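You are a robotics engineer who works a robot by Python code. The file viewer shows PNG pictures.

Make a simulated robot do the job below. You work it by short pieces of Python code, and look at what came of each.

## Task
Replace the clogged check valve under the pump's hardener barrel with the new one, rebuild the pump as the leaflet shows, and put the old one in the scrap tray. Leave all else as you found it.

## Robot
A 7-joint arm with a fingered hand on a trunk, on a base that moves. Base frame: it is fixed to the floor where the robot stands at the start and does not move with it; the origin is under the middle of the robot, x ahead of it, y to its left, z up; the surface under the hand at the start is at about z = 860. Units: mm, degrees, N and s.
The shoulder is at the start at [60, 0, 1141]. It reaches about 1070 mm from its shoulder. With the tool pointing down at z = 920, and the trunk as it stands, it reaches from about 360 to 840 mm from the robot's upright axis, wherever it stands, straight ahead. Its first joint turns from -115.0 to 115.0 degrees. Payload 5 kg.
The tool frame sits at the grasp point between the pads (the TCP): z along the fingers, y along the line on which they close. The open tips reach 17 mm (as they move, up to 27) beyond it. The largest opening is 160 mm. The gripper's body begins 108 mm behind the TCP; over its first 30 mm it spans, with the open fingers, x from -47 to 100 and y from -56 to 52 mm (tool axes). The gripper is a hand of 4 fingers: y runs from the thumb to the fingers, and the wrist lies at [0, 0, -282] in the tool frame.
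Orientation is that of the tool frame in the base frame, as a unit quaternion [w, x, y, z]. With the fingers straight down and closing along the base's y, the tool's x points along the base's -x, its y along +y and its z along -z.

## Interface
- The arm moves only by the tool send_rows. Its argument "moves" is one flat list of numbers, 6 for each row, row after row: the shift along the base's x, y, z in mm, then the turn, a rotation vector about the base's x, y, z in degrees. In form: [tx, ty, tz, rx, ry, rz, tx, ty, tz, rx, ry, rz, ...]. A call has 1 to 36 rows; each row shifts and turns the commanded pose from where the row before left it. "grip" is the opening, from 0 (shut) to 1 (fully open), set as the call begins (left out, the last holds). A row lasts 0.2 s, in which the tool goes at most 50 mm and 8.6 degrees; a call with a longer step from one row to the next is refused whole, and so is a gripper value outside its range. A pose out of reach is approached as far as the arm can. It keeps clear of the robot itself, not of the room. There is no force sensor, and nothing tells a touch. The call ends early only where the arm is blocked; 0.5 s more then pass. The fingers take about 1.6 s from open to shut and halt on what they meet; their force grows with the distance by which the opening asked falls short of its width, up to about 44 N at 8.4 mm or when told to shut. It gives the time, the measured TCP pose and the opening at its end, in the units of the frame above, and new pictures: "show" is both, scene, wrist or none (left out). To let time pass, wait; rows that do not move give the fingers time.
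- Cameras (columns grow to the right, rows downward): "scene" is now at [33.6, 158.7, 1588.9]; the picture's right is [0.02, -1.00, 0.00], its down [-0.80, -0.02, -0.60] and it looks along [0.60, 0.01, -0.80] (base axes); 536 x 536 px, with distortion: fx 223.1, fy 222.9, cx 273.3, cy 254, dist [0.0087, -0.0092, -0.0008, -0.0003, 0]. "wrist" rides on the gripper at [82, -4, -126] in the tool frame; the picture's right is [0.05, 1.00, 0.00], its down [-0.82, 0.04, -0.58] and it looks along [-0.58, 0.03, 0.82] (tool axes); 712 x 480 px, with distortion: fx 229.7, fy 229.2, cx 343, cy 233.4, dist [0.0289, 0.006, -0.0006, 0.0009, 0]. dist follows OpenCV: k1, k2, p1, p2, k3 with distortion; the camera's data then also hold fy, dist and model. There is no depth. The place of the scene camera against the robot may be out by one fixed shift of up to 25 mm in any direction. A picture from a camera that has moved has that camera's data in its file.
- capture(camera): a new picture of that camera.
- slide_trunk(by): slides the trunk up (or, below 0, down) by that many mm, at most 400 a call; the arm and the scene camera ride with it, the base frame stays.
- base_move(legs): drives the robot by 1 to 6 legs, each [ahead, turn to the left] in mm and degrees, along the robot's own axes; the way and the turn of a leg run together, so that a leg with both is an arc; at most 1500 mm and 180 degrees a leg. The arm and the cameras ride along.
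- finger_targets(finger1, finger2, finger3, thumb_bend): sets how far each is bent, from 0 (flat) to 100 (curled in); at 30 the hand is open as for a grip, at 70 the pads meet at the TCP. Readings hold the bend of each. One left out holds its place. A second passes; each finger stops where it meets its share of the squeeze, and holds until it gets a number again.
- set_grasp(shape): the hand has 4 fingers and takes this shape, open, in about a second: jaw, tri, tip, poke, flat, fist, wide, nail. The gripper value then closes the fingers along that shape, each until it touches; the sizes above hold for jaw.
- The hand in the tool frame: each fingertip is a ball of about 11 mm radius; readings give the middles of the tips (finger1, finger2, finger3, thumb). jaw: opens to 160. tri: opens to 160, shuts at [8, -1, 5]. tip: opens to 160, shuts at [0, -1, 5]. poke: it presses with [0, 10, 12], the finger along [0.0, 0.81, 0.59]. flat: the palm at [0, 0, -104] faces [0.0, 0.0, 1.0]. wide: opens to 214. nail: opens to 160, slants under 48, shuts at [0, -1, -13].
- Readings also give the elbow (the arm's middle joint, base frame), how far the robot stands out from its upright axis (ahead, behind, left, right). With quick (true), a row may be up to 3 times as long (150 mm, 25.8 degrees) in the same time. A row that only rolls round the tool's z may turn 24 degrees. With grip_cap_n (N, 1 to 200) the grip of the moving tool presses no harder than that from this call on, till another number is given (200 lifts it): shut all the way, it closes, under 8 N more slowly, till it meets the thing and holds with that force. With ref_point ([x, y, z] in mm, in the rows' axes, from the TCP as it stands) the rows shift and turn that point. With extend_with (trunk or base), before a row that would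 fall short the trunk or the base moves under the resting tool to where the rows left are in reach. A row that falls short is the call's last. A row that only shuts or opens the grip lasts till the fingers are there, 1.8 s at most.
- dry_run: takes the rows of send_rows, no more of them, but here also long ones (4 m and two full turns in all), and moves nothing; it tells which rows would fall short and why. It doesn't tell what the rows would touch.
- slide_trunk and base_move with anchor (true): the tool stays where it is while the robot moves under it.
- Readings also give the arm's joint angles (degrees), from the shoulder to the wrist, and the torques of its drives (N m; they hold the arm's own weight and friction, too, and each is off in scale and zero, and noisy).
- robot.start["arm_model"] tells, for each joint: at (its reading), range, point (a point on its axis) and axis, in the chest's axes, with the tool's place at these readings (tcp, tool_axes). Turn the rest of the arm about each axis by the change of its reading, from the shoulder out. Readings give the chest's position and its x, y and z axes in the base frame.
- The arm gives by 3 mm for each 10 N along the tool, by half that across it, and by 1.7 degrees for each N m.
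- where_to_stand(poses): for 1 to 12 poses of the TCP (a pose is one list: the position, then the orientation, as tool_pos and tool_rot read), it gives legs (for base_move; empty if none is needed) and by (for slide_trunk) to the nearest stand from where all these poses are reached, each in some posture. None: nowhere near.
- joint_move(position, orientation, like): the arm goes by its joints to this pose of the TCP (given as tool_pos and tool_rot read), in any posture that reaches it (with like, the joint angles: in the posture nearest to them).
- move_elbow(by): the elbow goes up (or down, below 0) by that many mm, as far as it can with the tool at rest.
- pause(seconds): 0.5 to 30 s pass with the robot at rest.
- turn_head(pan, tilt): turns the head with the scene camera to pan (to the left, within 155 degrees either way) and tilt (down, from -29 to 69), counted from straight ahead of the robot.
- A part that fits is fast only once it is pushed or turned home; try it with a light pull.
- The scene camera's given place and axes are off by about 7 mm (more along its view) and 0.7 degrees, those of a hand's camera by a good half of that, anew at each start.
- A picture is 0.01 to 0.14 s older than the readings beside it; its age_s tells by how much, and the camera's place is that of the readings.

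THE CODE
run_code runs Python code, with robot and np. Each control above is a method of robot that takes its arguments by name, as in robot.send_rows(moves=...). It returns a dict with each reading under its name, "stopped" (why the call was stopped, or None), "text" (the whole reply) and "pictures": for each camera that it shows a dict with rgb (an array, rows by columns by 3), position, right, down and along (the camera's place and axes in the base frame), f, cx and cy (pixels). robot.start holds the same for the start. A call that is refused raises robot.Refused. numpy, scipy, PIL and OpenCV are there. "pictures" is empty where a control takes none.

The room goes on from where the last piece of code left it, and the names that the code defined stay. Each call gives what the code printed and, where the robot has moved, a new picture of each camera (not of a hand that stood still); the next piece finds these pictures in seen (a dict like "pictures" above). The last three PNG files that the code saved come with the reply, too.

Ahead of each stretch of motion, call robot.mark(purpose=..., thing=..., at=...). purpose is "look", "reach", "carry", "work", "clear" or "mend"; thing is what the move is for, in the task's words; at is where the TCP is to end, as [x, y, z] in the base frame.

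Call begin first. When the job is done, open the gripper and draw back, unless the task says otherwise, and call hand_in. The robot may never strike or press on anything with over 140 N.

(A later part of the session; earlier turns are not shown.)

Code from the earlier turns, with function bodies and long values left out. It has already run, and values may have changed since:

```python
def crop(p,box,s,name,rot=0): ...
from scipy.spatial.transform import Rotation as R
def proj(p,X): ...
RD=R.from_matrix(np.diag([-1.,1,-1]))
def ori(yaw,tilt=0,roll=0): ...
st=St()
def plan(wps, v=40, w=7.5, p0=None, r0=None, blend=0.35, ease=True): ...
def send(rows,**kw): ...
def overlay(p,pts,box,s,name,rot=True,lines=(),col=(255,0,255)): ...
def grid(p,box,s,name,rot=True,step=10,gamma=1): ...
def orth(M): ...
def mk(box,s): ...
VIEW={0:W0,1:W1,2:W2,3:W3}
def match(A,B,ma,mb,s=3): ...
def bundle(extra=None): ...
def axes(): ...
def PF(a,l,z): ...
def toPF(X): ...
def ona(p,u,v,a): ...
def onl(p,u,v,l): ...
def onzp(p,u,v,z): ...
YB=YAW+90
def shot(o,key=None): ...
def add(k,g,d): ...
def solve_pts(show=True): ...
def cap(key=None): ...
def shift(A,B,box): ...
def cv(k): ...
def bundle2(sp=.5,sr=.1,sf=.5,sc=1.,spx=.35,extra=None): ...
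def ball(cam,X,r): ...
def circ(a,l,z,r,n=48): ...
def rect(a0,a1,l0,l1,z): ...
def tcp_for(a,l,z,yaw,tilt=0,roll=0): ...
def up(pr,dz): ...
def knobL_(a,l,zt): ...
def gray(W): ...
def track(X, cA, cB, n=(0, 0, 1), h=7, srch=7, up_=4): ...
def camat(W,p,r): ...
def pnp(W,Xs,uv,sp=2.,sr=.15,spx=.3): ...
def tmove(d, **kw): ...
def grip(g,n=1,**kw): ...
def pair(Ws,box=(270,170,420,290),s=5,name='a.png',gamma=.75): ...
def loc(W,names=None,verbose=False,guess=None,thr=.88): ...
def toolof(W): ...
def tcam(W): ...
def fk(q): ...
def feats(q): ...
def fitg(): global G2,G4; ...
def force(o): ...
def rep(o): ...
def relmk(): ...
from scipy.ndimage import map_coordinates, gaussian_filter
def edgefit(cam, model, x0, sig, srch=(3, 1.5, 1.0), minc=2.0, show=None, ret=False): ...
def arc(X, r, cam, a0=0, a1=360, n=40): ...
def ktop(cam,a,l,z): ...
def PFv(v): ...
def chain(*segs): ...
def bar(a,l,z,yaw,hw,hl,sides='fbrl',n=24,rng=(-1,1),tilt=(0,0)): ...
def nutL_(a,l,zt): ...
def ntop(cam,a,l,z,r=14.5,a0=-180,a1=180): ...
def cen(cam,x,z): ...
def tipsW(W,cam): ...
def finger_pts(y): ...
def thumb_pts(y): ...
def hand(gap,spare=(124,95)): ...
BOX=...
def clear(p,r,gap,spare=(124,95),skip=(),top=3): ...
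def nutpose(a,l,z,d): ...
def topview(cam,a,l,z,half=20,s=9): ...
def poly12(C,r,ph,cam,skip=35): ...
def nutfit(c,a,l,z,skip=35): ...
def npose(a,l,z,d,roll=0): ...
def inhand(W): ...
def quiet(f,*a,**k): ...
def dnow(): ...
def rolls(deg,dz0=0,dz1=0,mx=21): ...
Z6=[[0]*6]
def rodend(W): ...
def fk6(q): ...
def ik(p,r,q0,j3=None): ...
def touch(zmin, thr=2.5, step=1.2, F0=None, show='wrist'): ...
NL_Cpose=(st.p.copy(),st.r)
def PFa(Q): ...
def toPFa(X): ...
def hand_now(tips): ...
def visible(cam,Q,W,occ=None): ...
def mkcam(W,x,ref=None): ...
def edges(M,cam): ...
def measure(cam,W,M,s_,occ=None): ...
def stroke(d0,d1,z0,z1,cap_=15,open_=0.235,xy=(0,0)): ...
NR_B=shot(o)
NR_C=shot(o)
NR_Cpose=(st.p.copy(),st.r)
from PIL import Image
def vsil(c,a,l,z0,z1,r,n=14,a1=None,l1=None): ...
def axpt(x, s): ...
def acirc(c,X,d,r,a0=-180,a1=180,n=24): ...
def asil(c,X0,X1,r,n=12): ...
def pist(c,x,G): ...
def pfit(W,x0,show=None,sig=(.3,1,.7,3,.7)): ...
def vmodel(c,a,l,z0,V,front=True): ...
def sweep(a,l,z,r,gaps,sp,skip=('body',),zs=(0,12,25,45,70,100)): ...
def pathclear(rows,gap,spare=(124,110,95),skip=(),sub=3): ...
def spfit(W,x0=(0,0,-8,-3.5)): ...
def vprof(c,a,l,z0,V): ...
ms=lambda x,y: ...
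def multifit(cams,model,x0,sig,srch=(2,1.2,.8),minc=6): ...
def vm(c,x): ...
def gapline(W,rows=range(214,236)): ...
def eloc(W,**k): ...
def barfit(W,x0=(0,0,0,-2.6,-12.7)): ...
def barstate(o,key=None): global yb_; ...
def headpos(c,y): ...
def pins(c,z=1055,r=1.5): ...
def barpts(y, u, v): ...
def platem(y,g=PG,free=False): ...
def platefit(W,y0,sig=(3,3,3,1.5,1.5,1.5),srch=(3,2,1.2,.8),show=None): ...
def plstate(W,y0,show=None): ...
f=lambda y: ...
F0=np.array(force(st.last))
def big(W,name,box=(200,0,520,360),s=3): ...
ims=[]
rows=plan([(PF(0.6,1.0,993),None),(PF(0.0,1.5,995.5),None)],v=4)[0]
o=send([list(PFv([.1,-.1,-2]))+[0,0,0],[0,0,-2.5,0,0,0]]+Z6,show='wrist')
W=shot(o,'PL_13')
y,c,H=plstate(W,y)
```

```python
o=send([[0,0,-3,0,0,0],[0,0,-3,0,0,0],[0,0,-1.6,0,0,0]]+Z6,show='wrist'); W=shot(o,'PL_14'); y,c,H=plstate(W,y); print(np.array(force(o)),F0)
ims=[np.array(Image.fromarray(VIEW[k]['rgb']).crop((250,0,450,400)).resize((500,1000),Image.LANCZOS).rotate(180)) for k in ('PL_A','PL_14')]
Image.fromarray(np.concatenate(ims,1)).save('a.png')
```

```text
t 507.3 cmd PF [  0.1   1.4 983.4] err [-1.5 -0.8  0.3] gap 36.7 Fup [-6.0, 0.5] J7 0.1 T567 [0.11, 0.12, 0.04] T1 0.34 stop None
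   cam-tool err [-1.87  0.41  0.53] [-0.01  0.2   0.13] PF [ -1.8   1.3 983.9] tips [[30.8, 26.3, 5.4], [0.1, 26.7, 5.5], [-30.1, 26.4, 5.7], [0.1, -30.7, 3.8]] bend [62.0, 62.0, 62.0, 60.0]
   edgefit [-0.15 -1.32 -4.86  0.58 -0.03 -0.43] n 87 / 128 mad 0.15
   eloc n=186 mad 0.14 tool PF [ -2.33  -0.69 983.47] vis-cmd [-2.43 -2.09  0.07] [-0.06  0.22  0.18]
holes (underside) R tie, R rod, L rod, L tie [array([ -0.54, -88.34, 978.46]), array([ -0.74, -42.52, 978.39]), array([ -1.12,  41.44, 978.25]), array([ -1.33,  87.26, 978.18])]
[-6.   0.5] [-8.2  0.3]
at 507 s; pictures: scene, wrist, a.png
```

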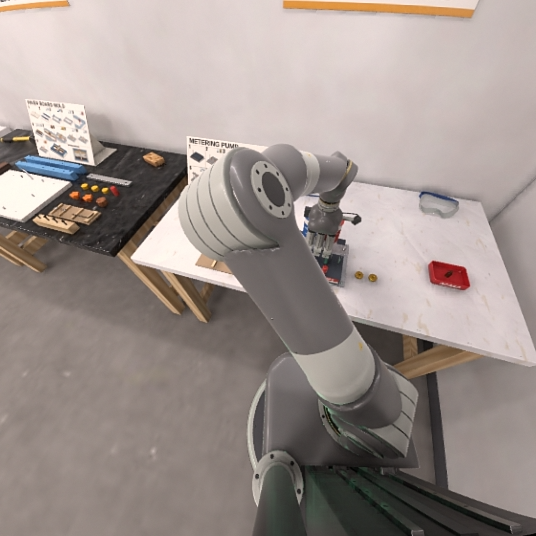

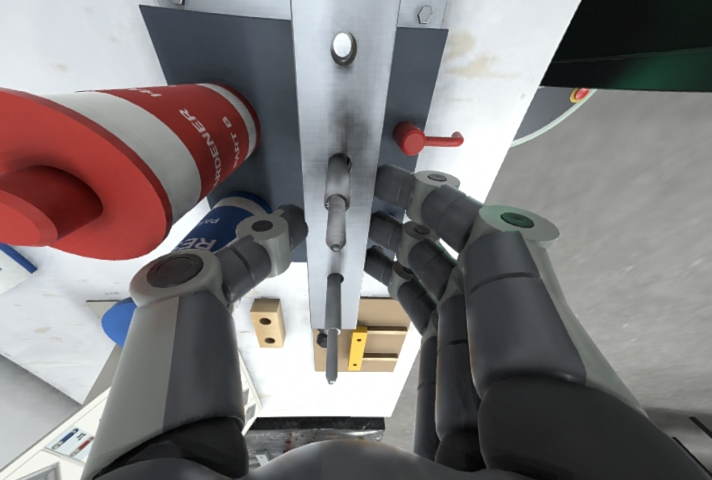

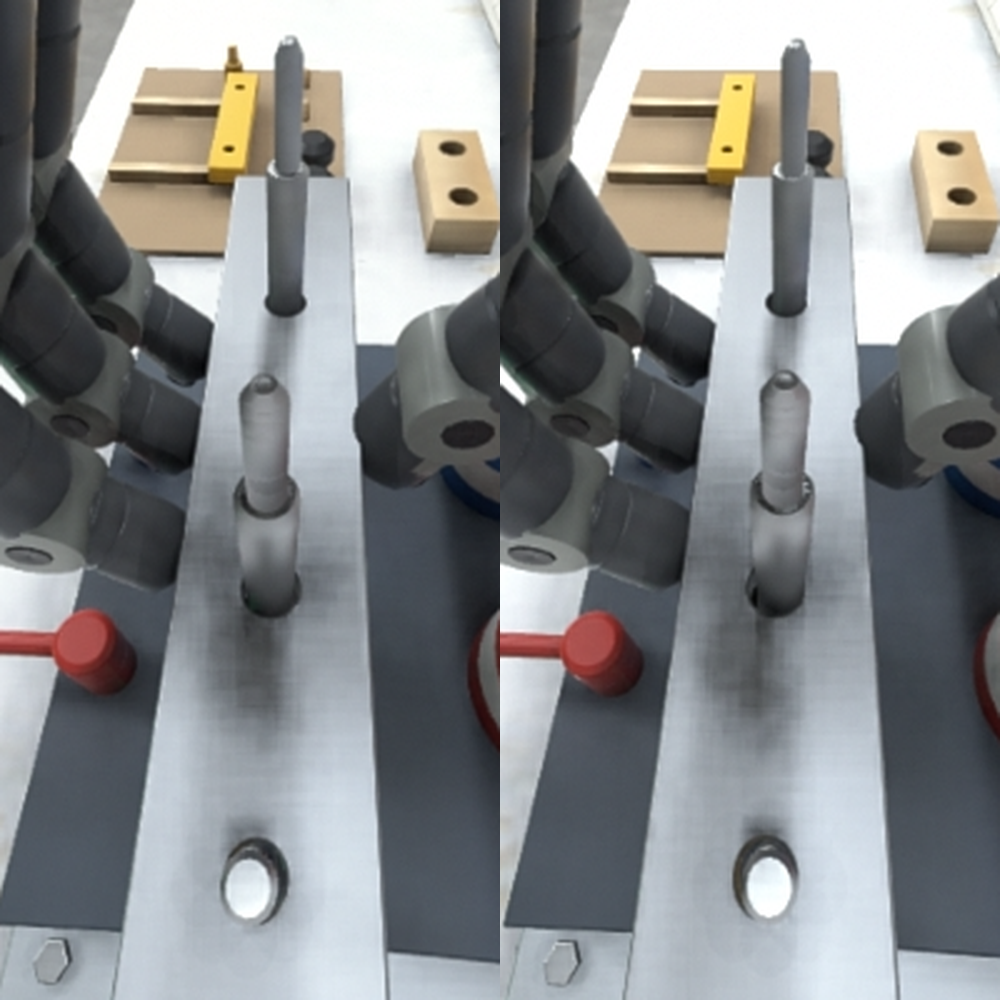

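```python
o=send([list(PFv([.5,0,-1]))+[0,0,0]]+Z6,show='wrist'); W=shot(o,'PL_E'); y,c,H=plstate(W,y); print(np.array(force(o)),F0)
BOX['plate']=(-20.7,19,-105,105,978.5,988.5)
print(NR_Cpose[0].round(1),toPF(NR_Cpose[0]).round(1),np.degrees((NR_Cpose[1]*RD.inv()).as_rotvec()).round(1),YB)
print(toPF(NL_Cpose[0]).round(1),np.degrees((NL_Cpose[1]*RD.inv()).as_rotvec()).round(1))
print(clear(c['tp'],c['tr'],0.31*160,spare=(None,),top=5))
```

```text
t 508.0 cmd PF [  0.6   1.4 982.4] err [-1.4 -0.6  1.1] gap 36.7 Fup [-4.9, 3.8] J7 0.1 T567 [0.13, 0.24, -0.03] T1 -0.03 stop None
   cam-tool err [-3.04 -1.12  1.94] [0.02 0.29 0.05] PF [ -2.1  -0.4 984.3] tips [[30.8, 26.3, 5.4], [0.1, 26.7, 5.5], [-30.1, 26.4, 5.7], [0.1, -30.7, 3.8]] bend [62.0, 62.0, 62.0, 60.0]
   edgefit [-0.29 -1.28 -4.83  0.01 -0.01 -0.5 ] n 96 / 128 mad 0.17
   eloc n=185 mad 0.15 tool PF [ -1.8   -0.41 983.3 ] vis-cmd [-2.4  -1.81  0.9 ] [-0.05  0.3   0.19]
holes (underside) R tie, R rod, L rod, L tie [array([ -0.02, -87.94, 978.29]), array([ -0.29, -42.12, 978.2 ]), array([ -0.78,  41.85, 978.03]), array([ -1.05,  87.66, 977.94])]
[-4.9  3.8] [-8.2  0.3]
[ 478.4 -142.8  879.2] [ -10.  -175.   879.2] [ 0.   0.  93.4] 75.4
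[ -10.  -222.   878.1] [ 0.   0.  50.4]
[(3.6, 'plate', 'th_0'), (5.7, 'lidR', 'th_1'), (6.7, 'lidB', 'th_1'), (10.0, 'resR', 'th_1'), (11.0, 'resB', 'th_1')]
at 508 s; pictures: scene, wrist
```

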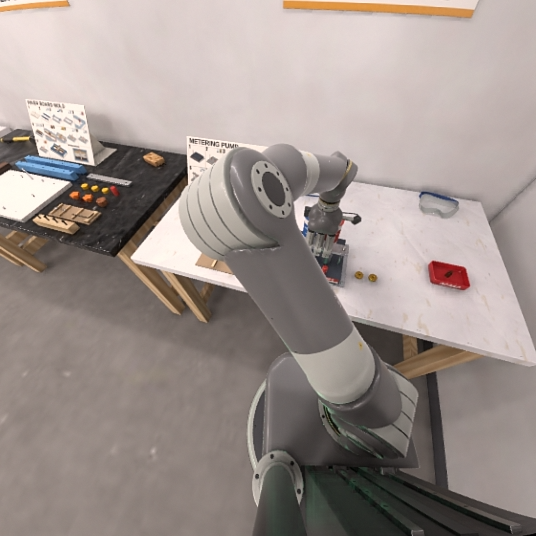

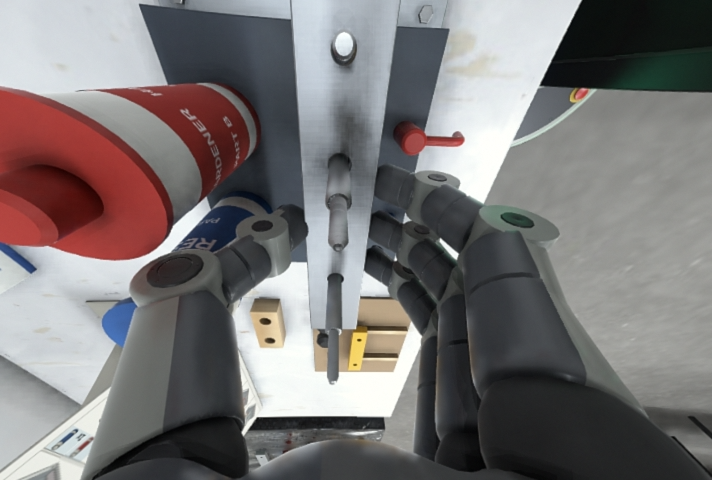

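```python
robot.mark(purpose='clear',thing='top plate',at=[float(x) for x in PF(0.6,1.4,1075)])
r1,p1,q1=plan([(PF(1.2,1.4,1078),None),(PF(-6,-120,1082),ori(YB+10)),(PF(-8.5,-172.5,1000),ori(YB+18)),(PF(-8.5,-172.5,960),None)],v=40,blend=.3)
print(pathclear(r1,0.32*160,spare=(None,),skip=('plate',)),len(r1))
print(clear(p1,q1,160,spare=(135,),top=3))
print(r1.round(1))
```

```text
[(6.5, 'lidB', 'th_1', 0), (21.7, 'rodB', 'f3_0', 1), (22.2, 'rodR', 'f1_0', 2), (51.9, 'tieR', 'th_0', 7)] 10
[(49.7, 'plate', 'th_1'), (59.6, 'body', 'th_0'), (64.9, 'resR', 'th_0')]
[[  0.1  -0.   19.7   0.    0.    0. ]
 [  0.2  -0.1  39.4   0.    0.    0. ]
 [ -2.5  -8.3  31.    0.    0.    0.2]
 [-10.3 -32.    6.9   0.    0.    3.4]
 [-12.2 -37.5   1.3   0.    0.    3.4]
 [-11.1 -34.4  -4.9   0.    0.    3.4]
 [ -7.5 -23.6 -26.6   0.    0.    3.2]
 [ -6.3 -20.3 -33.2   0.    0.    3.2]
 [ -3.1  -9.8 -36.4   0.    0.    1.6]
 [  0.    0.  -19.7   0.    0.    0. ]]
at 508 s; pictures: none, as the robot has not moved
```

```python
o=grip(0.32,1)
o=send(r1[:3])
robot.mark(purpose='reach',thing='thumb nut',at=[float(x) for x in PF(-8.5,-172.5,879)])
o=send(r1[3:])
o=robot.set_grasp(shape='tip'); rep(o); st.last=o
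W=cap('NR_5'); c=eloc(W)
x=nutfit(c,-10.1,-174,878.8)
Image.fromarray(W['rgb']).rotate(180).resize((1424,960),Image.LANCZOS).save('a.png')
```

```text
t 509.2 cmd PF [  0.6   1.4 982.4] err [-3.  -1.3 -0.1] gap 50.7 Fup [-8.2, 2.6] J7 -0.1 T567 [-0.14, 0.03, 0.01] T1 0.07 stop None
t 510.3 cmd PF [   0.6   -7.3 1072.5] err [-1.8 -1.5  0.3] gap 50.7 Fup [-7.4, 0.7] J7 8.7 T567 [-0.18, -0.13, -0.02] T1 0.55 stop None
t 512.2 cmd PF [  -8.5 -172.5  960. ] err [-2.7 -1.4 -1.6] gap 50.7 Fup [-5.6, 1.5] J7 -42.1 T567 [-0.03, 0.06, -0.01] T1 0.22 stop None
t 513.1 cmd PF [  -8.5 -172.5  960. ] err [-2.4 -1.1 -1.4] gap 159.6 Fup [-4.8, 1.1] J7 -42.1 T567 [-0.16, -0.02, -0.05] T1 0.09 stop None
   cap err [-2.53 -0.13 -1.28] [0.01 0.07 0.24] PF [ -10.9 -173.3  958.7] age 0.133 tips None
   eloc n=82 mad 0.16 tool PF [ -10.78 -175.11  958.86] vis-cmd [-2.28 -2.61 -1.14] [-0.01  0.04  0.3 ]
nut [ -10.53 -174.69   14.93] angle 11.1 rod end above nut 2.16 r 3.22
at 513 s; pictures: scene, wrist, a.png
```

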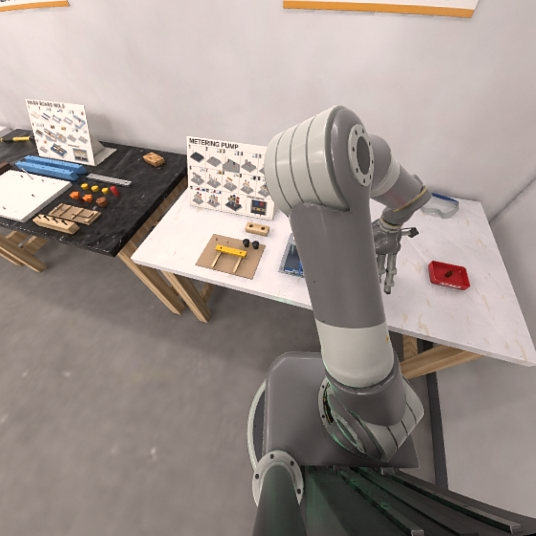

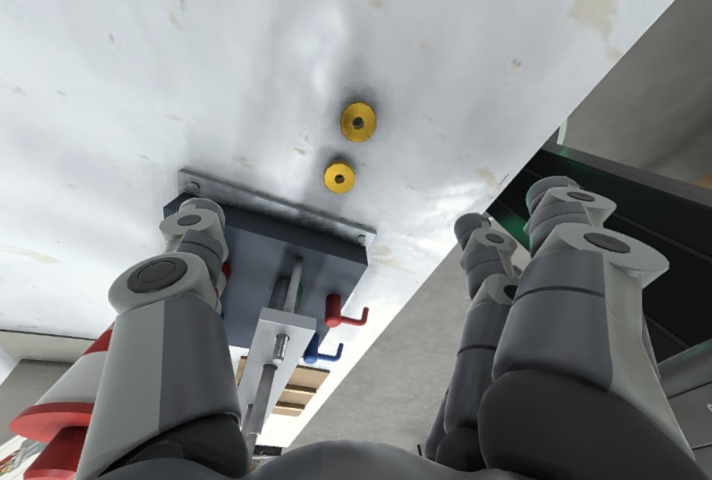

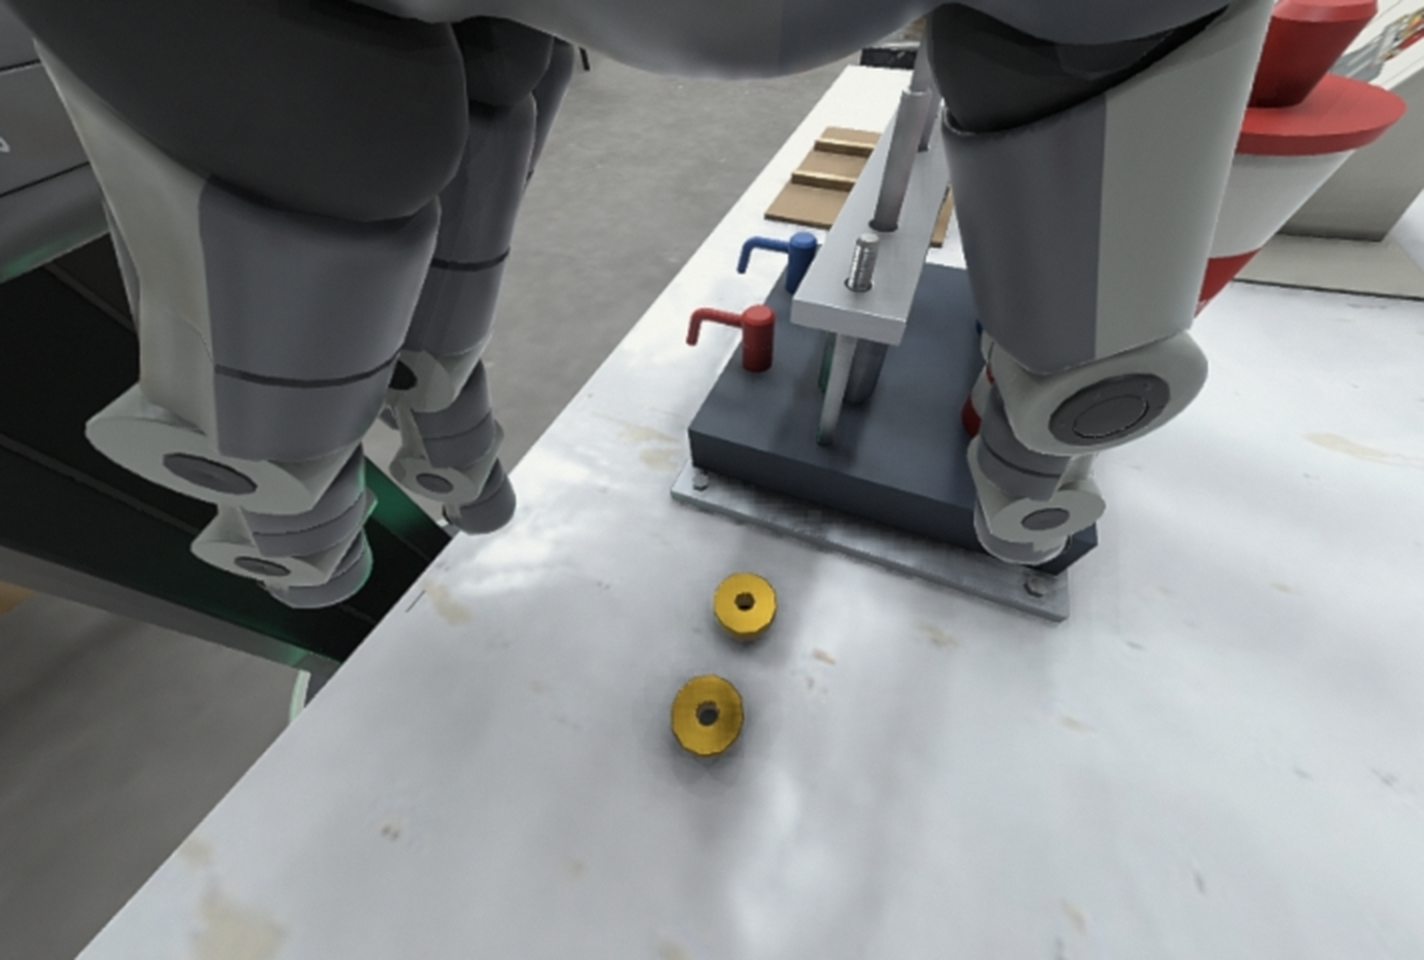

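```python
rows=plan([(PF(-8.3,-172.4,892),None)],v=14)[0]
o=send(np.r_[rows,Z6],grip=0.26,show='wrist'); W=shot(o,'NR_6'); c=eloc(W)
x=nutfit(c,-10.5,-174.7,878.8)
print(o["joints allow a turn about the tool's z of"],o['joint angles'])
pair([W,VIEW['NR_C']],box=(270,150,420,290),s=5)
```

```text
t 515.0 cmd PF [  -8.3 -172.4  892. ] err [-3.  -1.9 -0.8] gap 60.1 Fup [-7.5, 2.3] J7 -50.8 T567 [-0.2, -0.04, 0.06] T1 -0.21 stop None
   cam-tool err [-2.77 -0.83 -0.46] [0.16 0.09 0.15] PF [ -10.8 -173.9  891.5] tips [[30.5, 123.9, -13.4], [-0.3, 33.9, 7.1], [-29.5, 124.4, -14.4], [-0.4, -50.1, 5.1]] bend [2.0, 58.0, 2.0, 52.0]
   eloc n=24 mad 0.10 tool PF [ -11.1  -175.03  890.21] vis-cmd [-2.8  -2.63 -1.79] [-0.13 -0.2   0.25]
nut [ -10.56 -174.79   14.76] angle 8.9 rod end above nut 1.77 r 2.96
[220.0, -150.0] [-32.2, 41.2, -61.3, 122.9, -113.7, -55.5, -50.8]
Traceback (most recent call last):
  File "code194", line 6, in <module>
    pair([W,VIEW['NR_C']],box=(270,150,420,290),s=5)
            ~~~~^^^^^^^^
KeyError: 'NR_C'
at 515 s; pictures: scene, wrist
```

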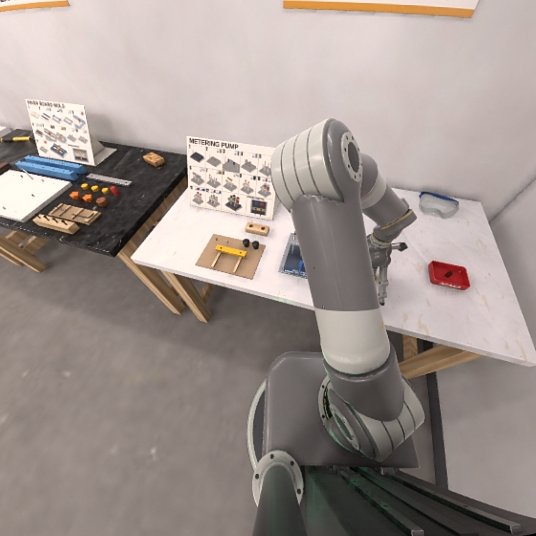

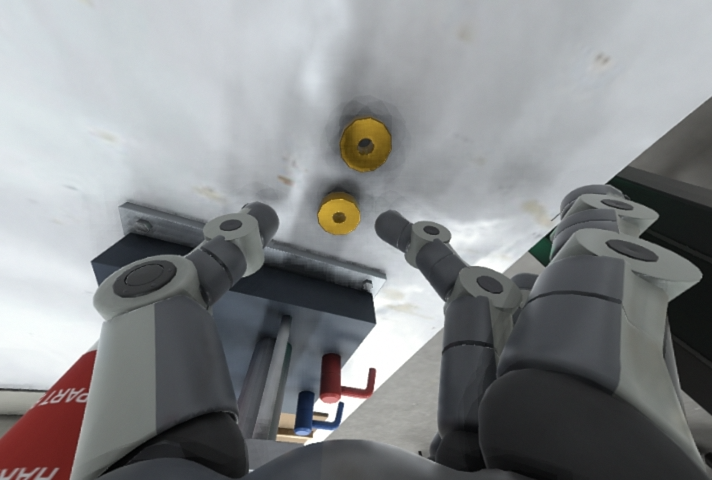

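```python
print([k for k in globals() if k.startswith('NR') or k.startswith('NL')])
W=cap('NR_6'); c=eloc(W); x=nutfit(c,-10.5,-174.7,878.8)
p,r=toolof(W); c2=camat(W,st.p+PFv([-2.6,-2.4,-1]),st.r); x2=nutfit(c2,-10.5,-174.7,878.8)
g=lambda v: v['pictures']['wrist'] if 'pictures' in v else v
pair([W,g(NR_C)]+([g(NR_B)] if 'NR_B' in globals() else []),box=(280,170,410,290),s=4)
```

```text
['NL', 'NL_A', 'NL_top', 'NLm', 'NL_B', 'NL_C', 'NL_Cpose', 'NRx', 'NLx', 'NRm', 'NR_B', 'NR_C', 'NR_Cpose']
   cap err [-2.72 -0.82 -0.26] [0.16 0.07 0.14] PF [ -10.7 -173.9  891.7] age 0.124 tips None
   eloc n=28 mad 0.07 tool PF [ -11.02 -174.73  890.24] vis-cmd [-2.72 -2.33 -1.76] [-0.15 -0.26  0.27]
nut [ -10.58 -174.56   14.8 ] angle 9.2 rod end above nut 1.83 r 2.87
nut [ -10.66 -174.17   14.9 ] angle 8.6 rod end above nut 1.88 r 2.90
at 515 s; pictures: a.png
```

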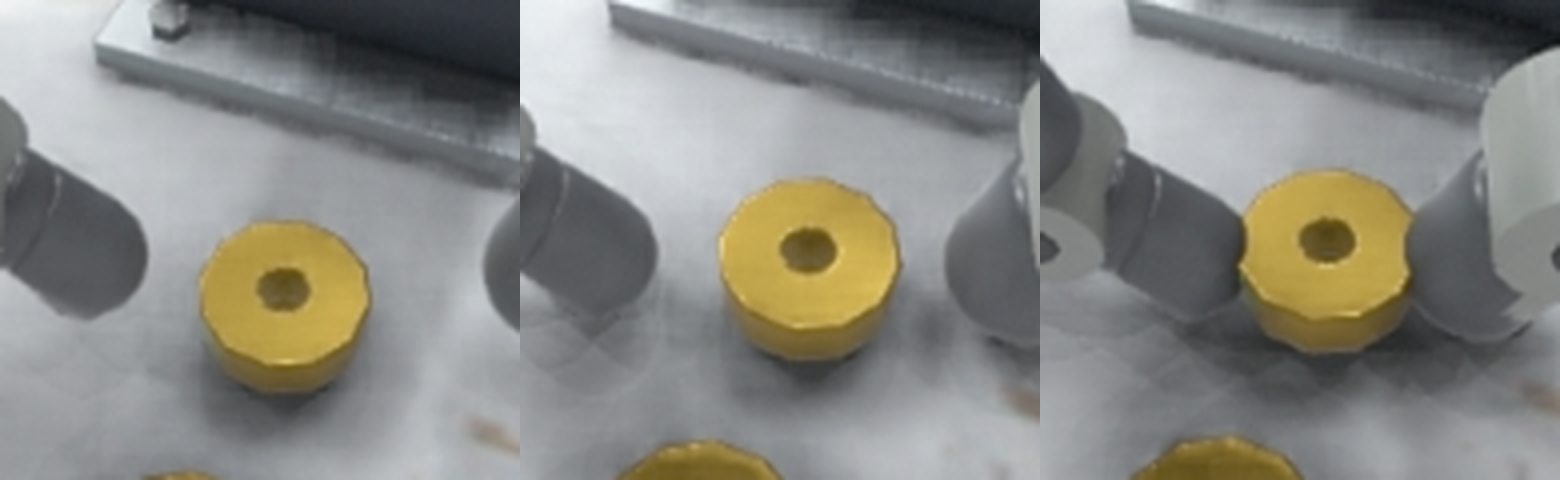

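```python
F0=np.array(force(st.last))
rows=plan([(PF(-7.9,-172.2,879.6),ori(YB+24))],v=6)[0]
o=send(np.r_[rows,Z6],grip=0.26,show='wrist'); W=shot(o,'NR_7'); c=eloc(W); x=nutfit(c,-10.5,-174.7,878.8); print(np.array(force(o))-F0)
d=c['tr'].inv().apply(PF(x[0],x[1],878.8)-c['tp']); print('nut top in tool',d.round(2))
if abs(d[0])<1.5 and abs(d[1])<2.5 and not o['stopped']:
    o=send(Z6*2,grip=0,grip_cap_n=15,show='wrist'); W2=shot(o,'NR_D'); c2=eloc(W2); x2=nutfit(c2,x[0],x[1],878.8); inhand(W2)
    pair([W,W2,g(NR_B)],box=(280,170,410,290),s=4)
```

```text
t 516.5 cmd PF [  -7.9 -172.2  879.6] err [-3.2 -0.9 -0.7] gap 41.5 Fup [-6.0, 2.9] J7 -57.7 T567 [-0.14, 0.04, 0.03] T1 0.14 stop None
   cam-tool err [-1.6  -1.32 -0.66] [0.15 0.1  0.17] PF [  -9.1 -173.9  878.9] tips [[30.4, 125.6, -15.2], [0.4, 31.1, 8.1], [-29.0, 124.7, -15.0], [-0.6, -33.1, 3.7]] bend [2.0, 60.0, 1.0, 60.0]
   eloc n=33 mad 0.11 tool PF [  -9.88 -174.25  878.07] vis-cmd [-1.98 -2.05 -1.53] [ 0.   -0.21  0.2 ]
nut [  -8.96 -174.28   14.76] angle 9.1 rod end above nut 1.31 r 3.13
[1.5 0.6]
nut top in tool [ 0.41 -0.83 -0.73]
t 518.1 cmd PF [  -7.9 -172.2  879.6] err [-3.3 -0.7 -0.8] gap 24.6 Fup [-5.4, 1.4] J7 -57.7 T567 [-0.22, -0.03, 0.06] T1 0.38 stop None
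   cam-tool err [-1.72 -1.1  -0.76] [0.15 0.09 0.13] PF [  -9.3 -173.7  878.8] tips [[30.4, 107.2, -2.4], [0.4, 20.7, 6.2], [-30.2, 106.7, -3.1], [0.6, -24.8, 3.9]] bend [17.0, 65.0, 17.0, 63.0]
   eloc n=33 mad 0.13 tool PF [ -10.17 -174.15  877.77] vis-cmd [-2.27 -1.95 -1.83] [-0.05 -0.22  0.16]
nut [  -9.01 -174.08   14.77] angle 14.5 rod end above nut 1.67 r 3.08
nut [ 1.1  -0.4  14.79] angle 20.4 rod end above nut 1.68 r 3.07
at 518 s; pictures: scene, wrist, a.png
```

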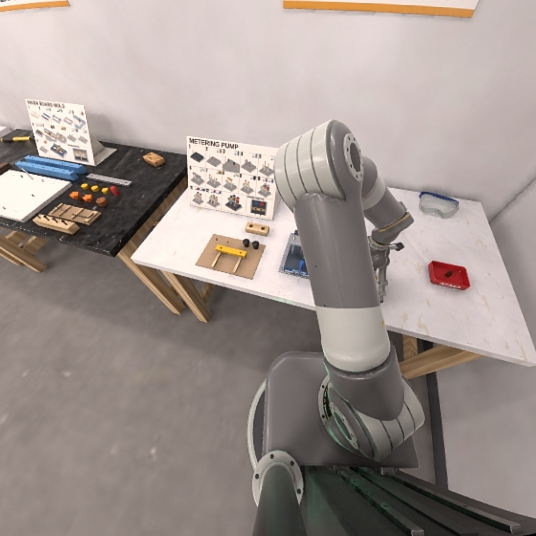

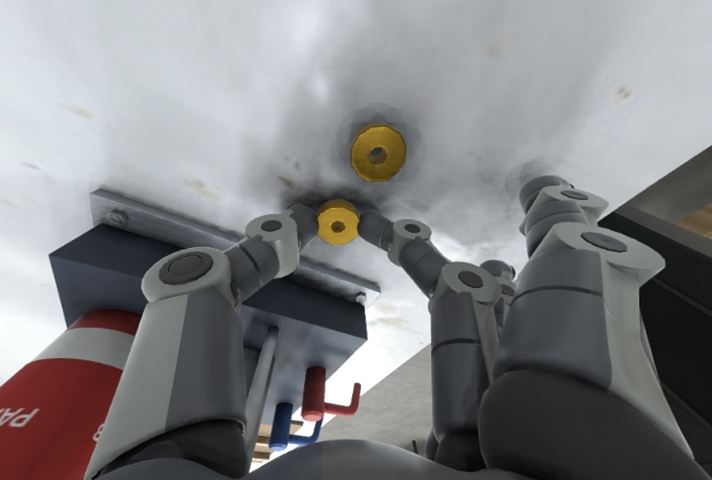

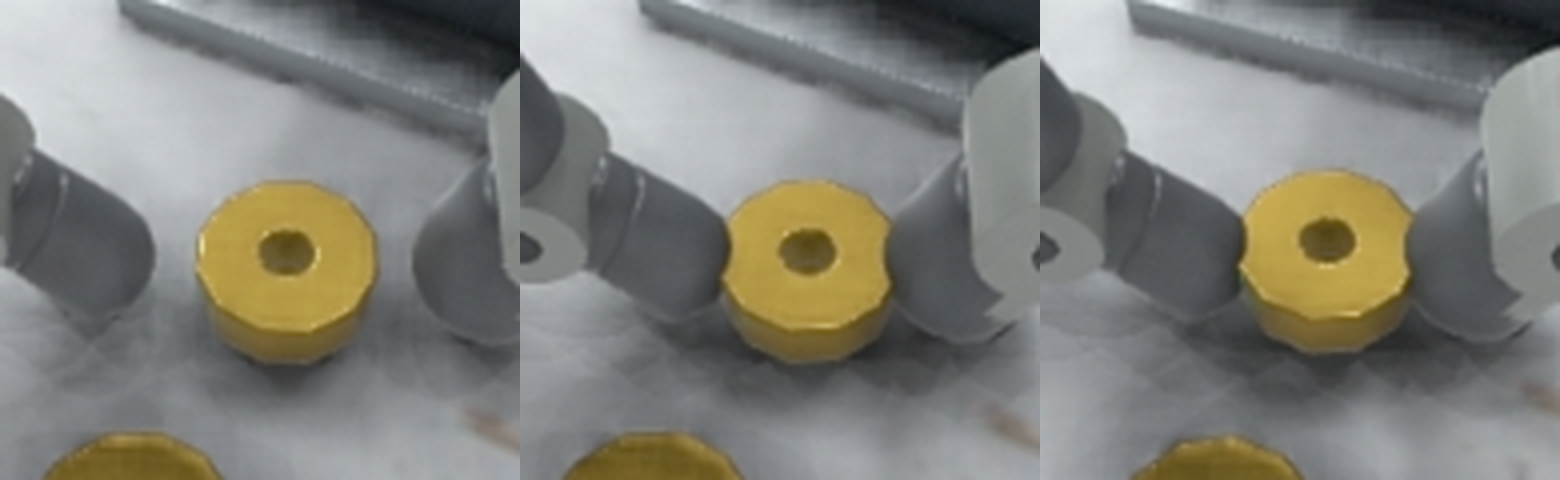

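```python
robot.mark(purpose='carry',thing='thumb nut',at=[float(x) for x in PF(1.5,-86.5,1010)])
r1,p1,q1=chain(([(st.p+[0,0,10],None)],dict(v=6,ease=False)),([(PF(-8,-168,1000),ori(YB+36)),(PF(-3,-135,1036),ori(YB+44)),(PF(1.5,-86.5,1036),ori(YB+50)),(PF(1.5,-86.5,1025),None)],dict(v=32,blend=.4))),None,None
print(pathclear(r1,28,spare=(107,),skip=()),len(r1))
print(clear(PF(-.15,-88.6,1002),ori(YB+50),38,spare=(124,107),top=4),clear(PF(-.15,-88.6,1002),ori(YB-53),38,spare=(124,107),top=4))
o=send(np.r_[r1,Z6],show='wrist'); W=shot(o,'NR_8'); c=eloc(W); inhand(W)
print(o["joints allow a turn about the tool's z of"],o['joint angles'])
overlay(c,[],(280,150,410,290),6,'a.png',lines=[circ(-.15,-88.6,1005,3),circ(-.15,-88.6,988.3,5)])
```

```text
[(11.3, 'rodR', 'th_0', 9), (18.3, 'plate', 'body', 0), (21.2, 'tieR', 'th_0', 8)] 10
[(3.0, 'plate', 'th_0'), (11.5, 'rodR', 'th_0'), (13.9, 'tieR', 'th_0'), (14.5, 'lidR', 'th_1')] [(1.5, 'plate', 'f2_0'), (12.5, 'rodR', 'f2_0'), (14.8, 'tieR', 'f2_0'), (15.3, 'barR', 'f2_0')]
t 520.7 cmd PF [   1.5  -86.5 1025. ] err [-2.  -1.8  0.4] gap 24.5 Fup [-8.1, 0.5] J7 -52.0 T567 [-0.09, -0.11, -0.04] T1 0.65 stop None
   cam-tool err [-4.13 -1.03 -0.83] [-0.01  0.09  0.24] PF [  -2.2  -88.5 1024.2] tips [[30.1, 94.1, 5.4], [0.4, 20.7, 6.2], [-29.8, 95.4, 4.3], [0.6, -24.8, 3.9]] bend [27.0, 65.0, 26.0, 63.0]
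   eloc n=119 mad 0.07 tool PF [  -0.59  -89.29 1023.2 ] vis-cmd [-2.09 -2.79 -1.8 ] [0.02 0.04 0.28]
nut [ 1.22 -0.36 14.69] angle 20.8 rod end above nut 1.69 r 3.08
[230.0, -130.0] [-51.7, 28.0, -72.2, 115.6, -129.4, -69.7, -52.0]
at 521 s; pictures: scene, wrist, a.png
```

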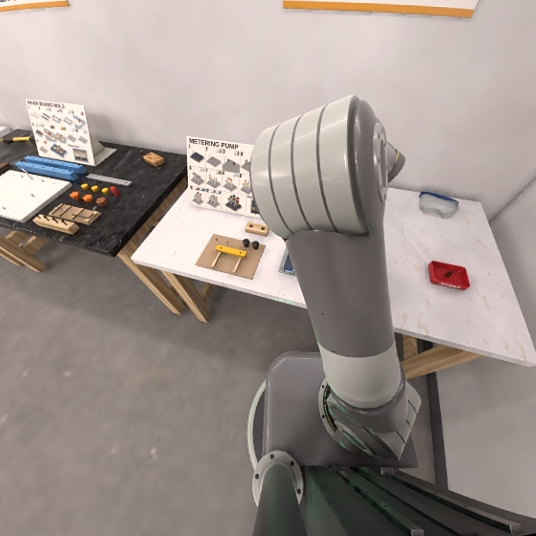

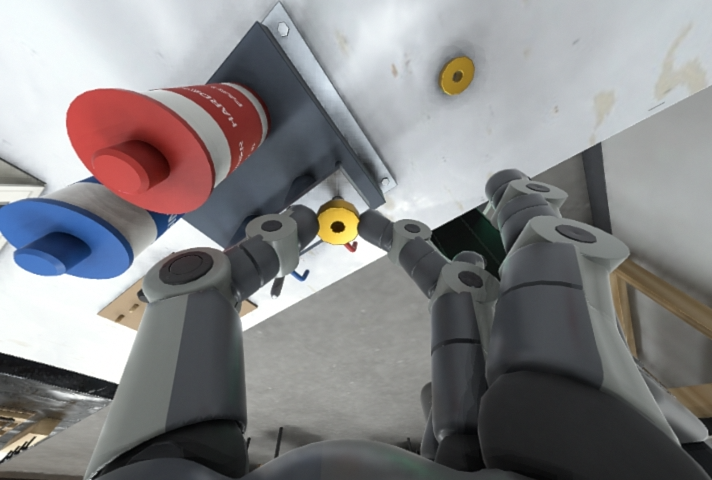

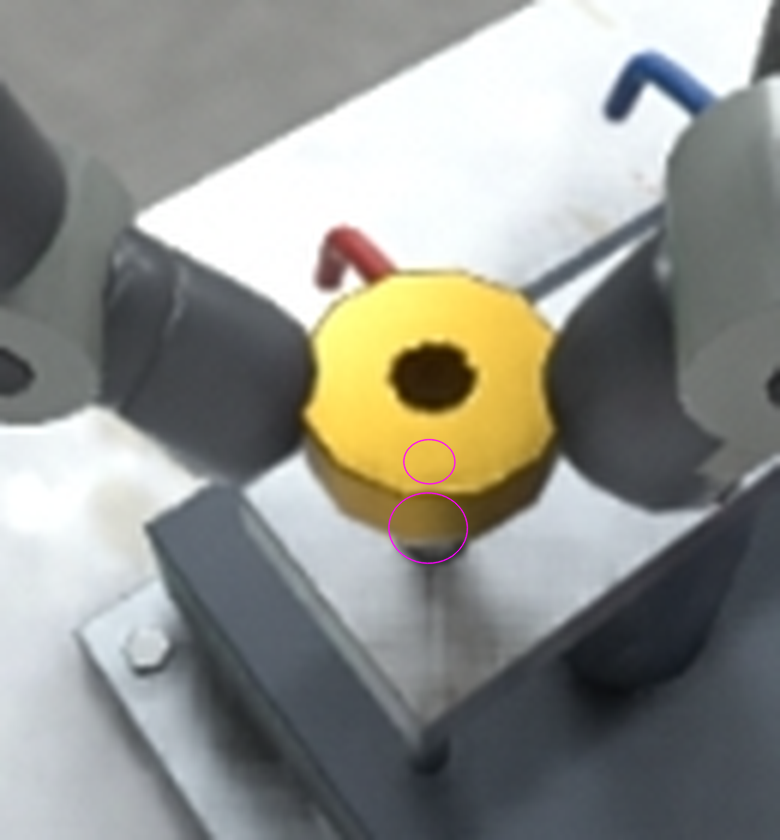

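```python
NH=15.5
def nutpts(y,th,r,z): return np.array(y[:3])+R.from_rotvec(np.radians([y[3],y[4],0])).apply(np.c_[r*np.cos(np.radians(th)),r*np.sin(np.radians(th)),z+0*np.array(th)])
def nutm(y,ph0,r=14.75):
    L=[]
    for k in range(12):
        m=(ph0+30*k+15+180)%360-180
        for z,ok in ((0,abs(abs(m)-90)>32),(NH,abs(m)<50)):
            if ok:
                v=nutpts(y,[y[5]+30*k,y[5]+30*k+30],r,z); L.append(v[0]+np.linspace(.2,.8,5)[:,None]*(v[1]-v[0]))
    return L
def nutpose(W,y0=(0.3,-1,-1,0,0),show=None):
    tc=tcam(W); best=None; img=[gaussian_filter(W['rgb'][...,i].astype(float),.5) for i in range(3)]
    for ph in range(0,30,5):
        y=quiet(edgefit,tc,lambda y:nutm(y,ph),list(y0)+[ph],[1.5,1.5,1,4,4,8],srch=(1.5,1,.7)); sc=0; Ls=nutm(y,ph)
        for L in Ls:
            q=proj(tc,L); t=q[-1]-q[0]; t/=np.linalg.norm(t); n=np.array([-t[1],t[0]])
            sc+=np.linalg.norm([map_coordinates(im,(q+.4*n).T[::-1],order=3)-map_coordinates(im,(q-.4*n).T[::-1],order=3) for im in img],axis=0).mean()/len(Ls)
        if best is None or sc>best[0]: best=(sc,y,ph)
    y=best[1]; print('nut pose in tool',y.round(2),'bottom',nutpts(y,[0],0,NH)[0].round(2))
    if show: overlay(tc,[],(305,190,370,255),10,show,lines=nutm(y,best[2]))
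    return y
y1=nutpose(VIEW['NR_7'],show='a.png'); y2=nutpose(VIEW['NR_D'],show='b.png'); y3=nutpose(W,show='c.png')
Image.fromarray(np.concatenate([np.array(Image.open(n)) for n in('a.png','b.png','c.png')],1)).save('d.png')
for zz in (0,NH): print(toPF(c['tp']+c['tr'].apply(nutpts(y3,[0],0,zz)[0])).round(2))
```

```text
nut pose in tool [-0.12 -0.82  0.1  -0.45 -0.95 14.57] bottom [-0.37 -0.69 15.59]
nut pose in tool [ 0.79 -1.1  -1.62  0.16  0.47 10.09] bottom [ 0.92 -1.14 13.88]
nut pose in tool [ 0.47 -1.21 -1.2  -0.63  0.71  8.29] bottom [ 0.66 -1.04 14.3 ]
[   0.54  -88.66 1024.4 ]
[   0.57  -88.91 1008.9 ]
at 521 s; pictures: b.png, c.png, d.png
```

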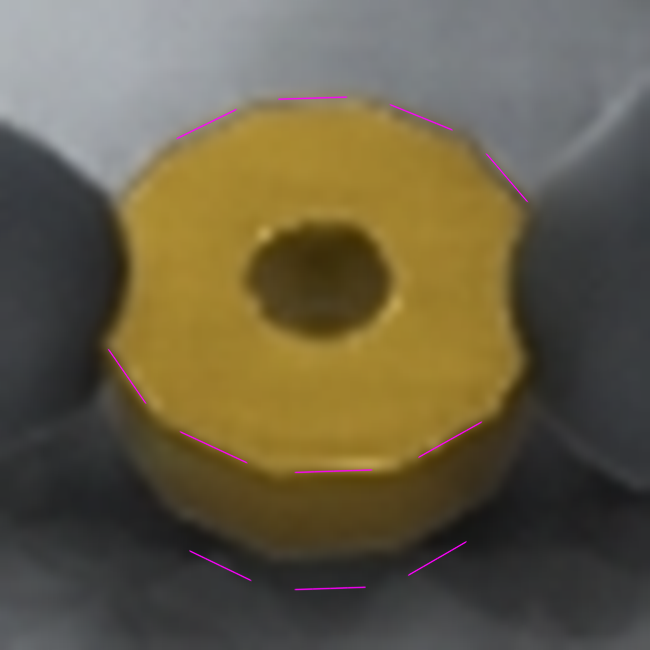

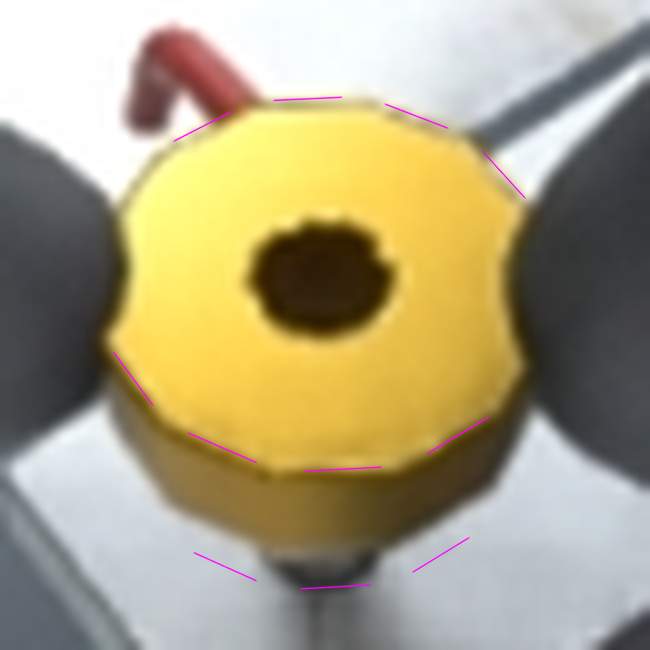

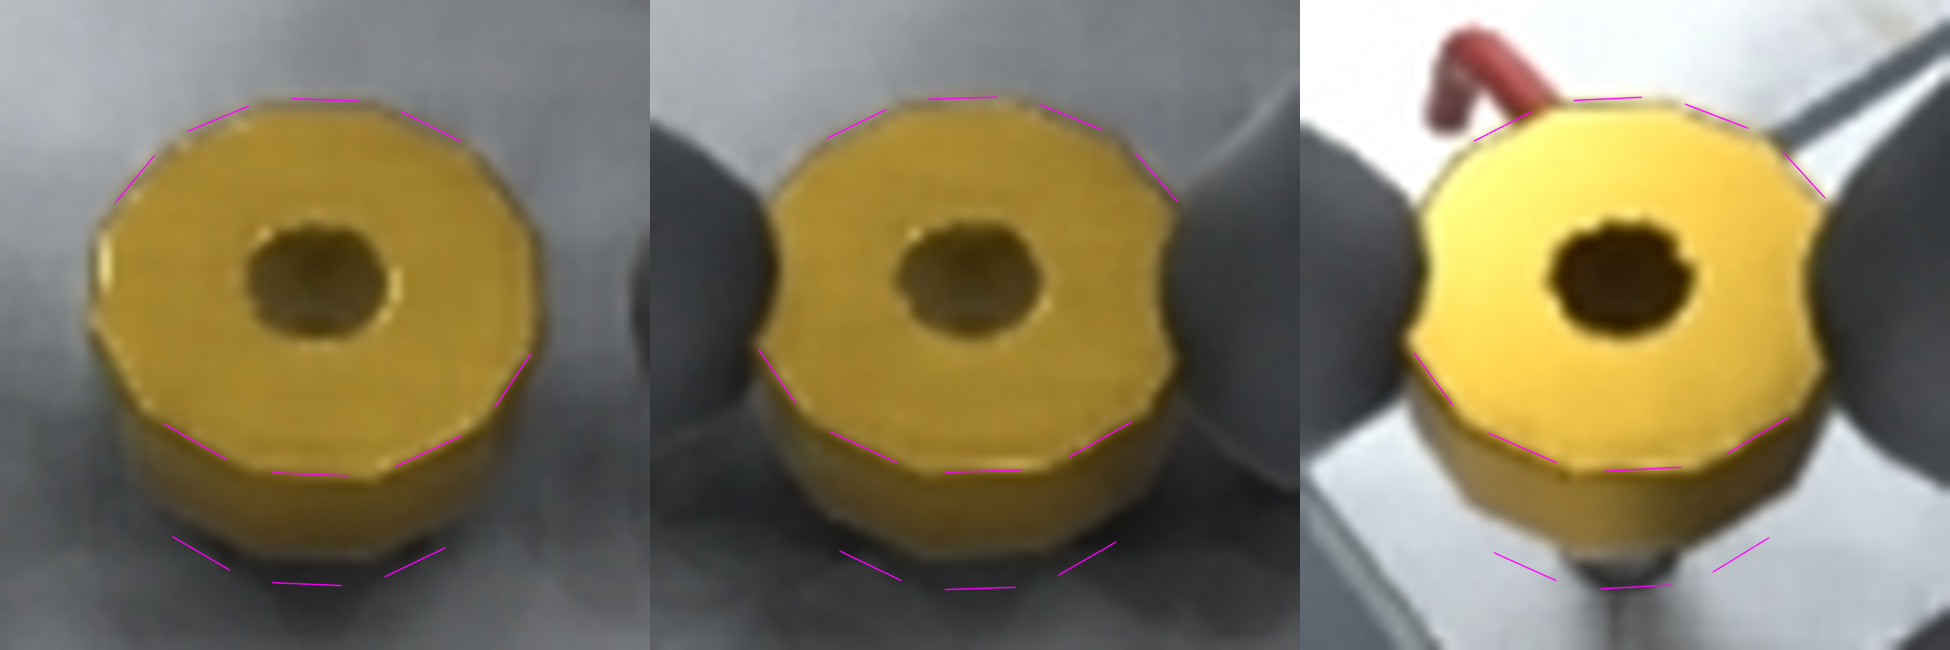

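```python
def nutstate(W,y0=None,show=None):
    c=eloc(W); y=nutpose(W,y0=(y3[:5] if y0 is None else y0[:5]),show=show)
    T=toPF(c['tp']+c['tr'].apply(y[:3])); print('nut top PF',T.round(2)); return c,y,T
o=send([list(PFv([-.7,.2,-2]))+[0,0,0]]+Z6,show='wrist'); W=shot(o); c,y,T=nutstate(W); F0=np.array(force(o))
o=touch(1016,thr=4,step=1.8,F0=F0); W=cap('NR_9'); c,y,T=nutstate(W,show='a.png')
```

```text
t 521.3 cmd PF [   0.8  -86.3 1023. ] err [-2.6 -1.7  0.1] gap 24.5 Fup [-2.6, 1.6] J7 -52.2 T567 [-0.05, 0.04, -0.04] T1 0.48 stop None
   cam-tool err [-3.35 -2.03 -0.73] [0.12 0.16 0.25] PF [  -1.9  -89.1 1022.3] tips [[30.1, 94.1, 5.4], [0.4, 20.7, 6.2], [-29.8, 95.4, 4.3], [0.6, -24.8, 3.9]] bend [27.0, 65.0, 26.0, 63.0]
   eloc n=118 mad 0.06 tool PF [  -1.55  -89.02 1022.3 ] vis-cmd [-2.35 -2.72 -0.7 ] [ 0.09 -0.01  0.28]
nut pose in tool [ 0.43 -1.19 -1.13 -0.68  0.59  8.37] bottom [ 0.59 -1.01 14.36]
nut top PF [  -0.45  -88.39 1023.43]
   z 1021.2 dF [-1.9 -1. ]
   z 1019.4 dF [-0.1 -1. ]
   z 1017.6 dF [-1.2  0. ]
   z 1016.0 dF [-3.5  0.5]
   cap err [-2.57 -0.79 -1.  ] [ 0.19 -0.02  0.16] PF [  -1.5  -87.7 1015. ] age 0.141 tips None
   eloc n=115 mad 0.08 tool PF [  -1.12  -88.37 1015.18] vis-cmd [-1.92 -2.07 -0.82] [ 0.08 -0.01  0.28]
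nut pose in tool [ 0.24 -1.18 -0.85 -0.26  1.73  8.59] bottom [ 0.71 -1.11 14.64]
nut top PF [  -0.18  -87.62 1016.03]
at 524 s; pictures: scene, wrist, a.png
```

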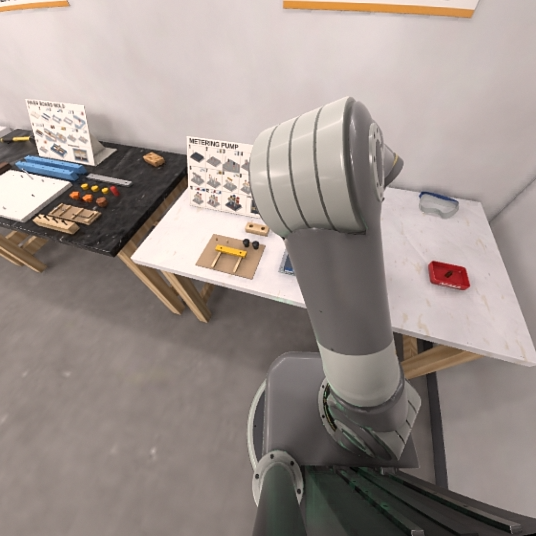

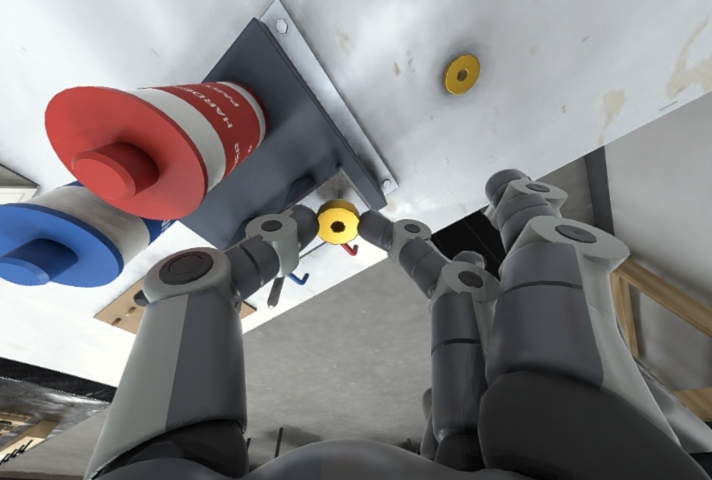

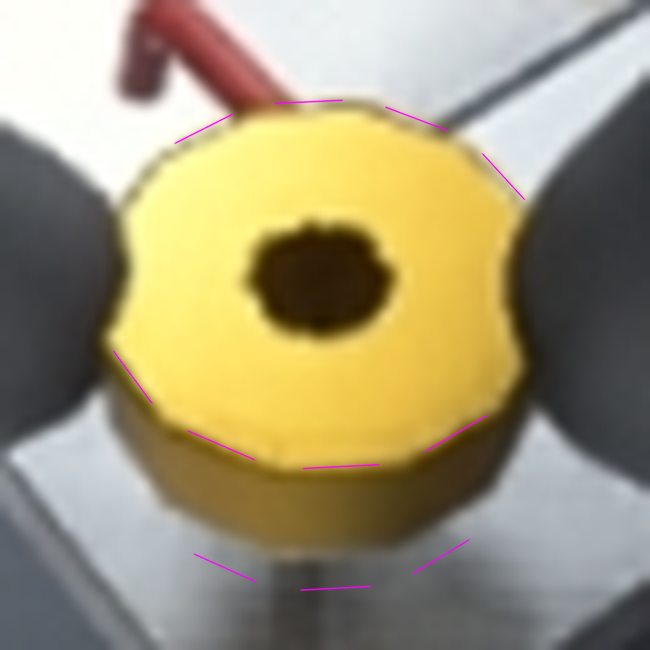

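```python
F0=np.array(force(st.last))
o=send([list(PFv([0,-.6,-2]))+[0,0,0],[0,0,-2,0,0,0]],show='wrist'); print(np.array(force(o))-F0)
o=touch(1007.5,thr=6,step=1.5,F0=F0); W=cap('NR_10'); c,y,T=nutstate(W,show='a.png')
```

```text
t 524.5 cmd PF [   0.8  -86.9 1012. ] err [-2.8 -1.  -0.7] gap 24.5 Fup [-4.8, 1.5] J7 -53.6 T567 [-0.18, -0.05, -0.02] T1 -0.05 stop None
[ 1.3 -0.6]
   z 1010.5 dF [4.7 1.4]
   z 1009.0 dF [4.1 3.5]
   z 1007.5 dF [4.3 6.1]
   cap err [-1.79 -0.41  0.79] [0.07 0.12 0.21] PF [  -0.8  -87.7 1008.3] age 0.109 tips None
   eloc n=112 mad 0.06 tool PF [  -0.86  -88.9  1008.03] vis-cmd [-1.66 -2.    0.53] [ 0.07 -0.04  0.28]
nut pose in tool [ 1.58 -1.43 -2.08 -1.26  1.45  7.36] bottom [ 1.97 -1.09 13.41]
nut top PF [   1.27  -88.82 1010.11]
at 526 s; pictures: scene, wrist, a.png
```

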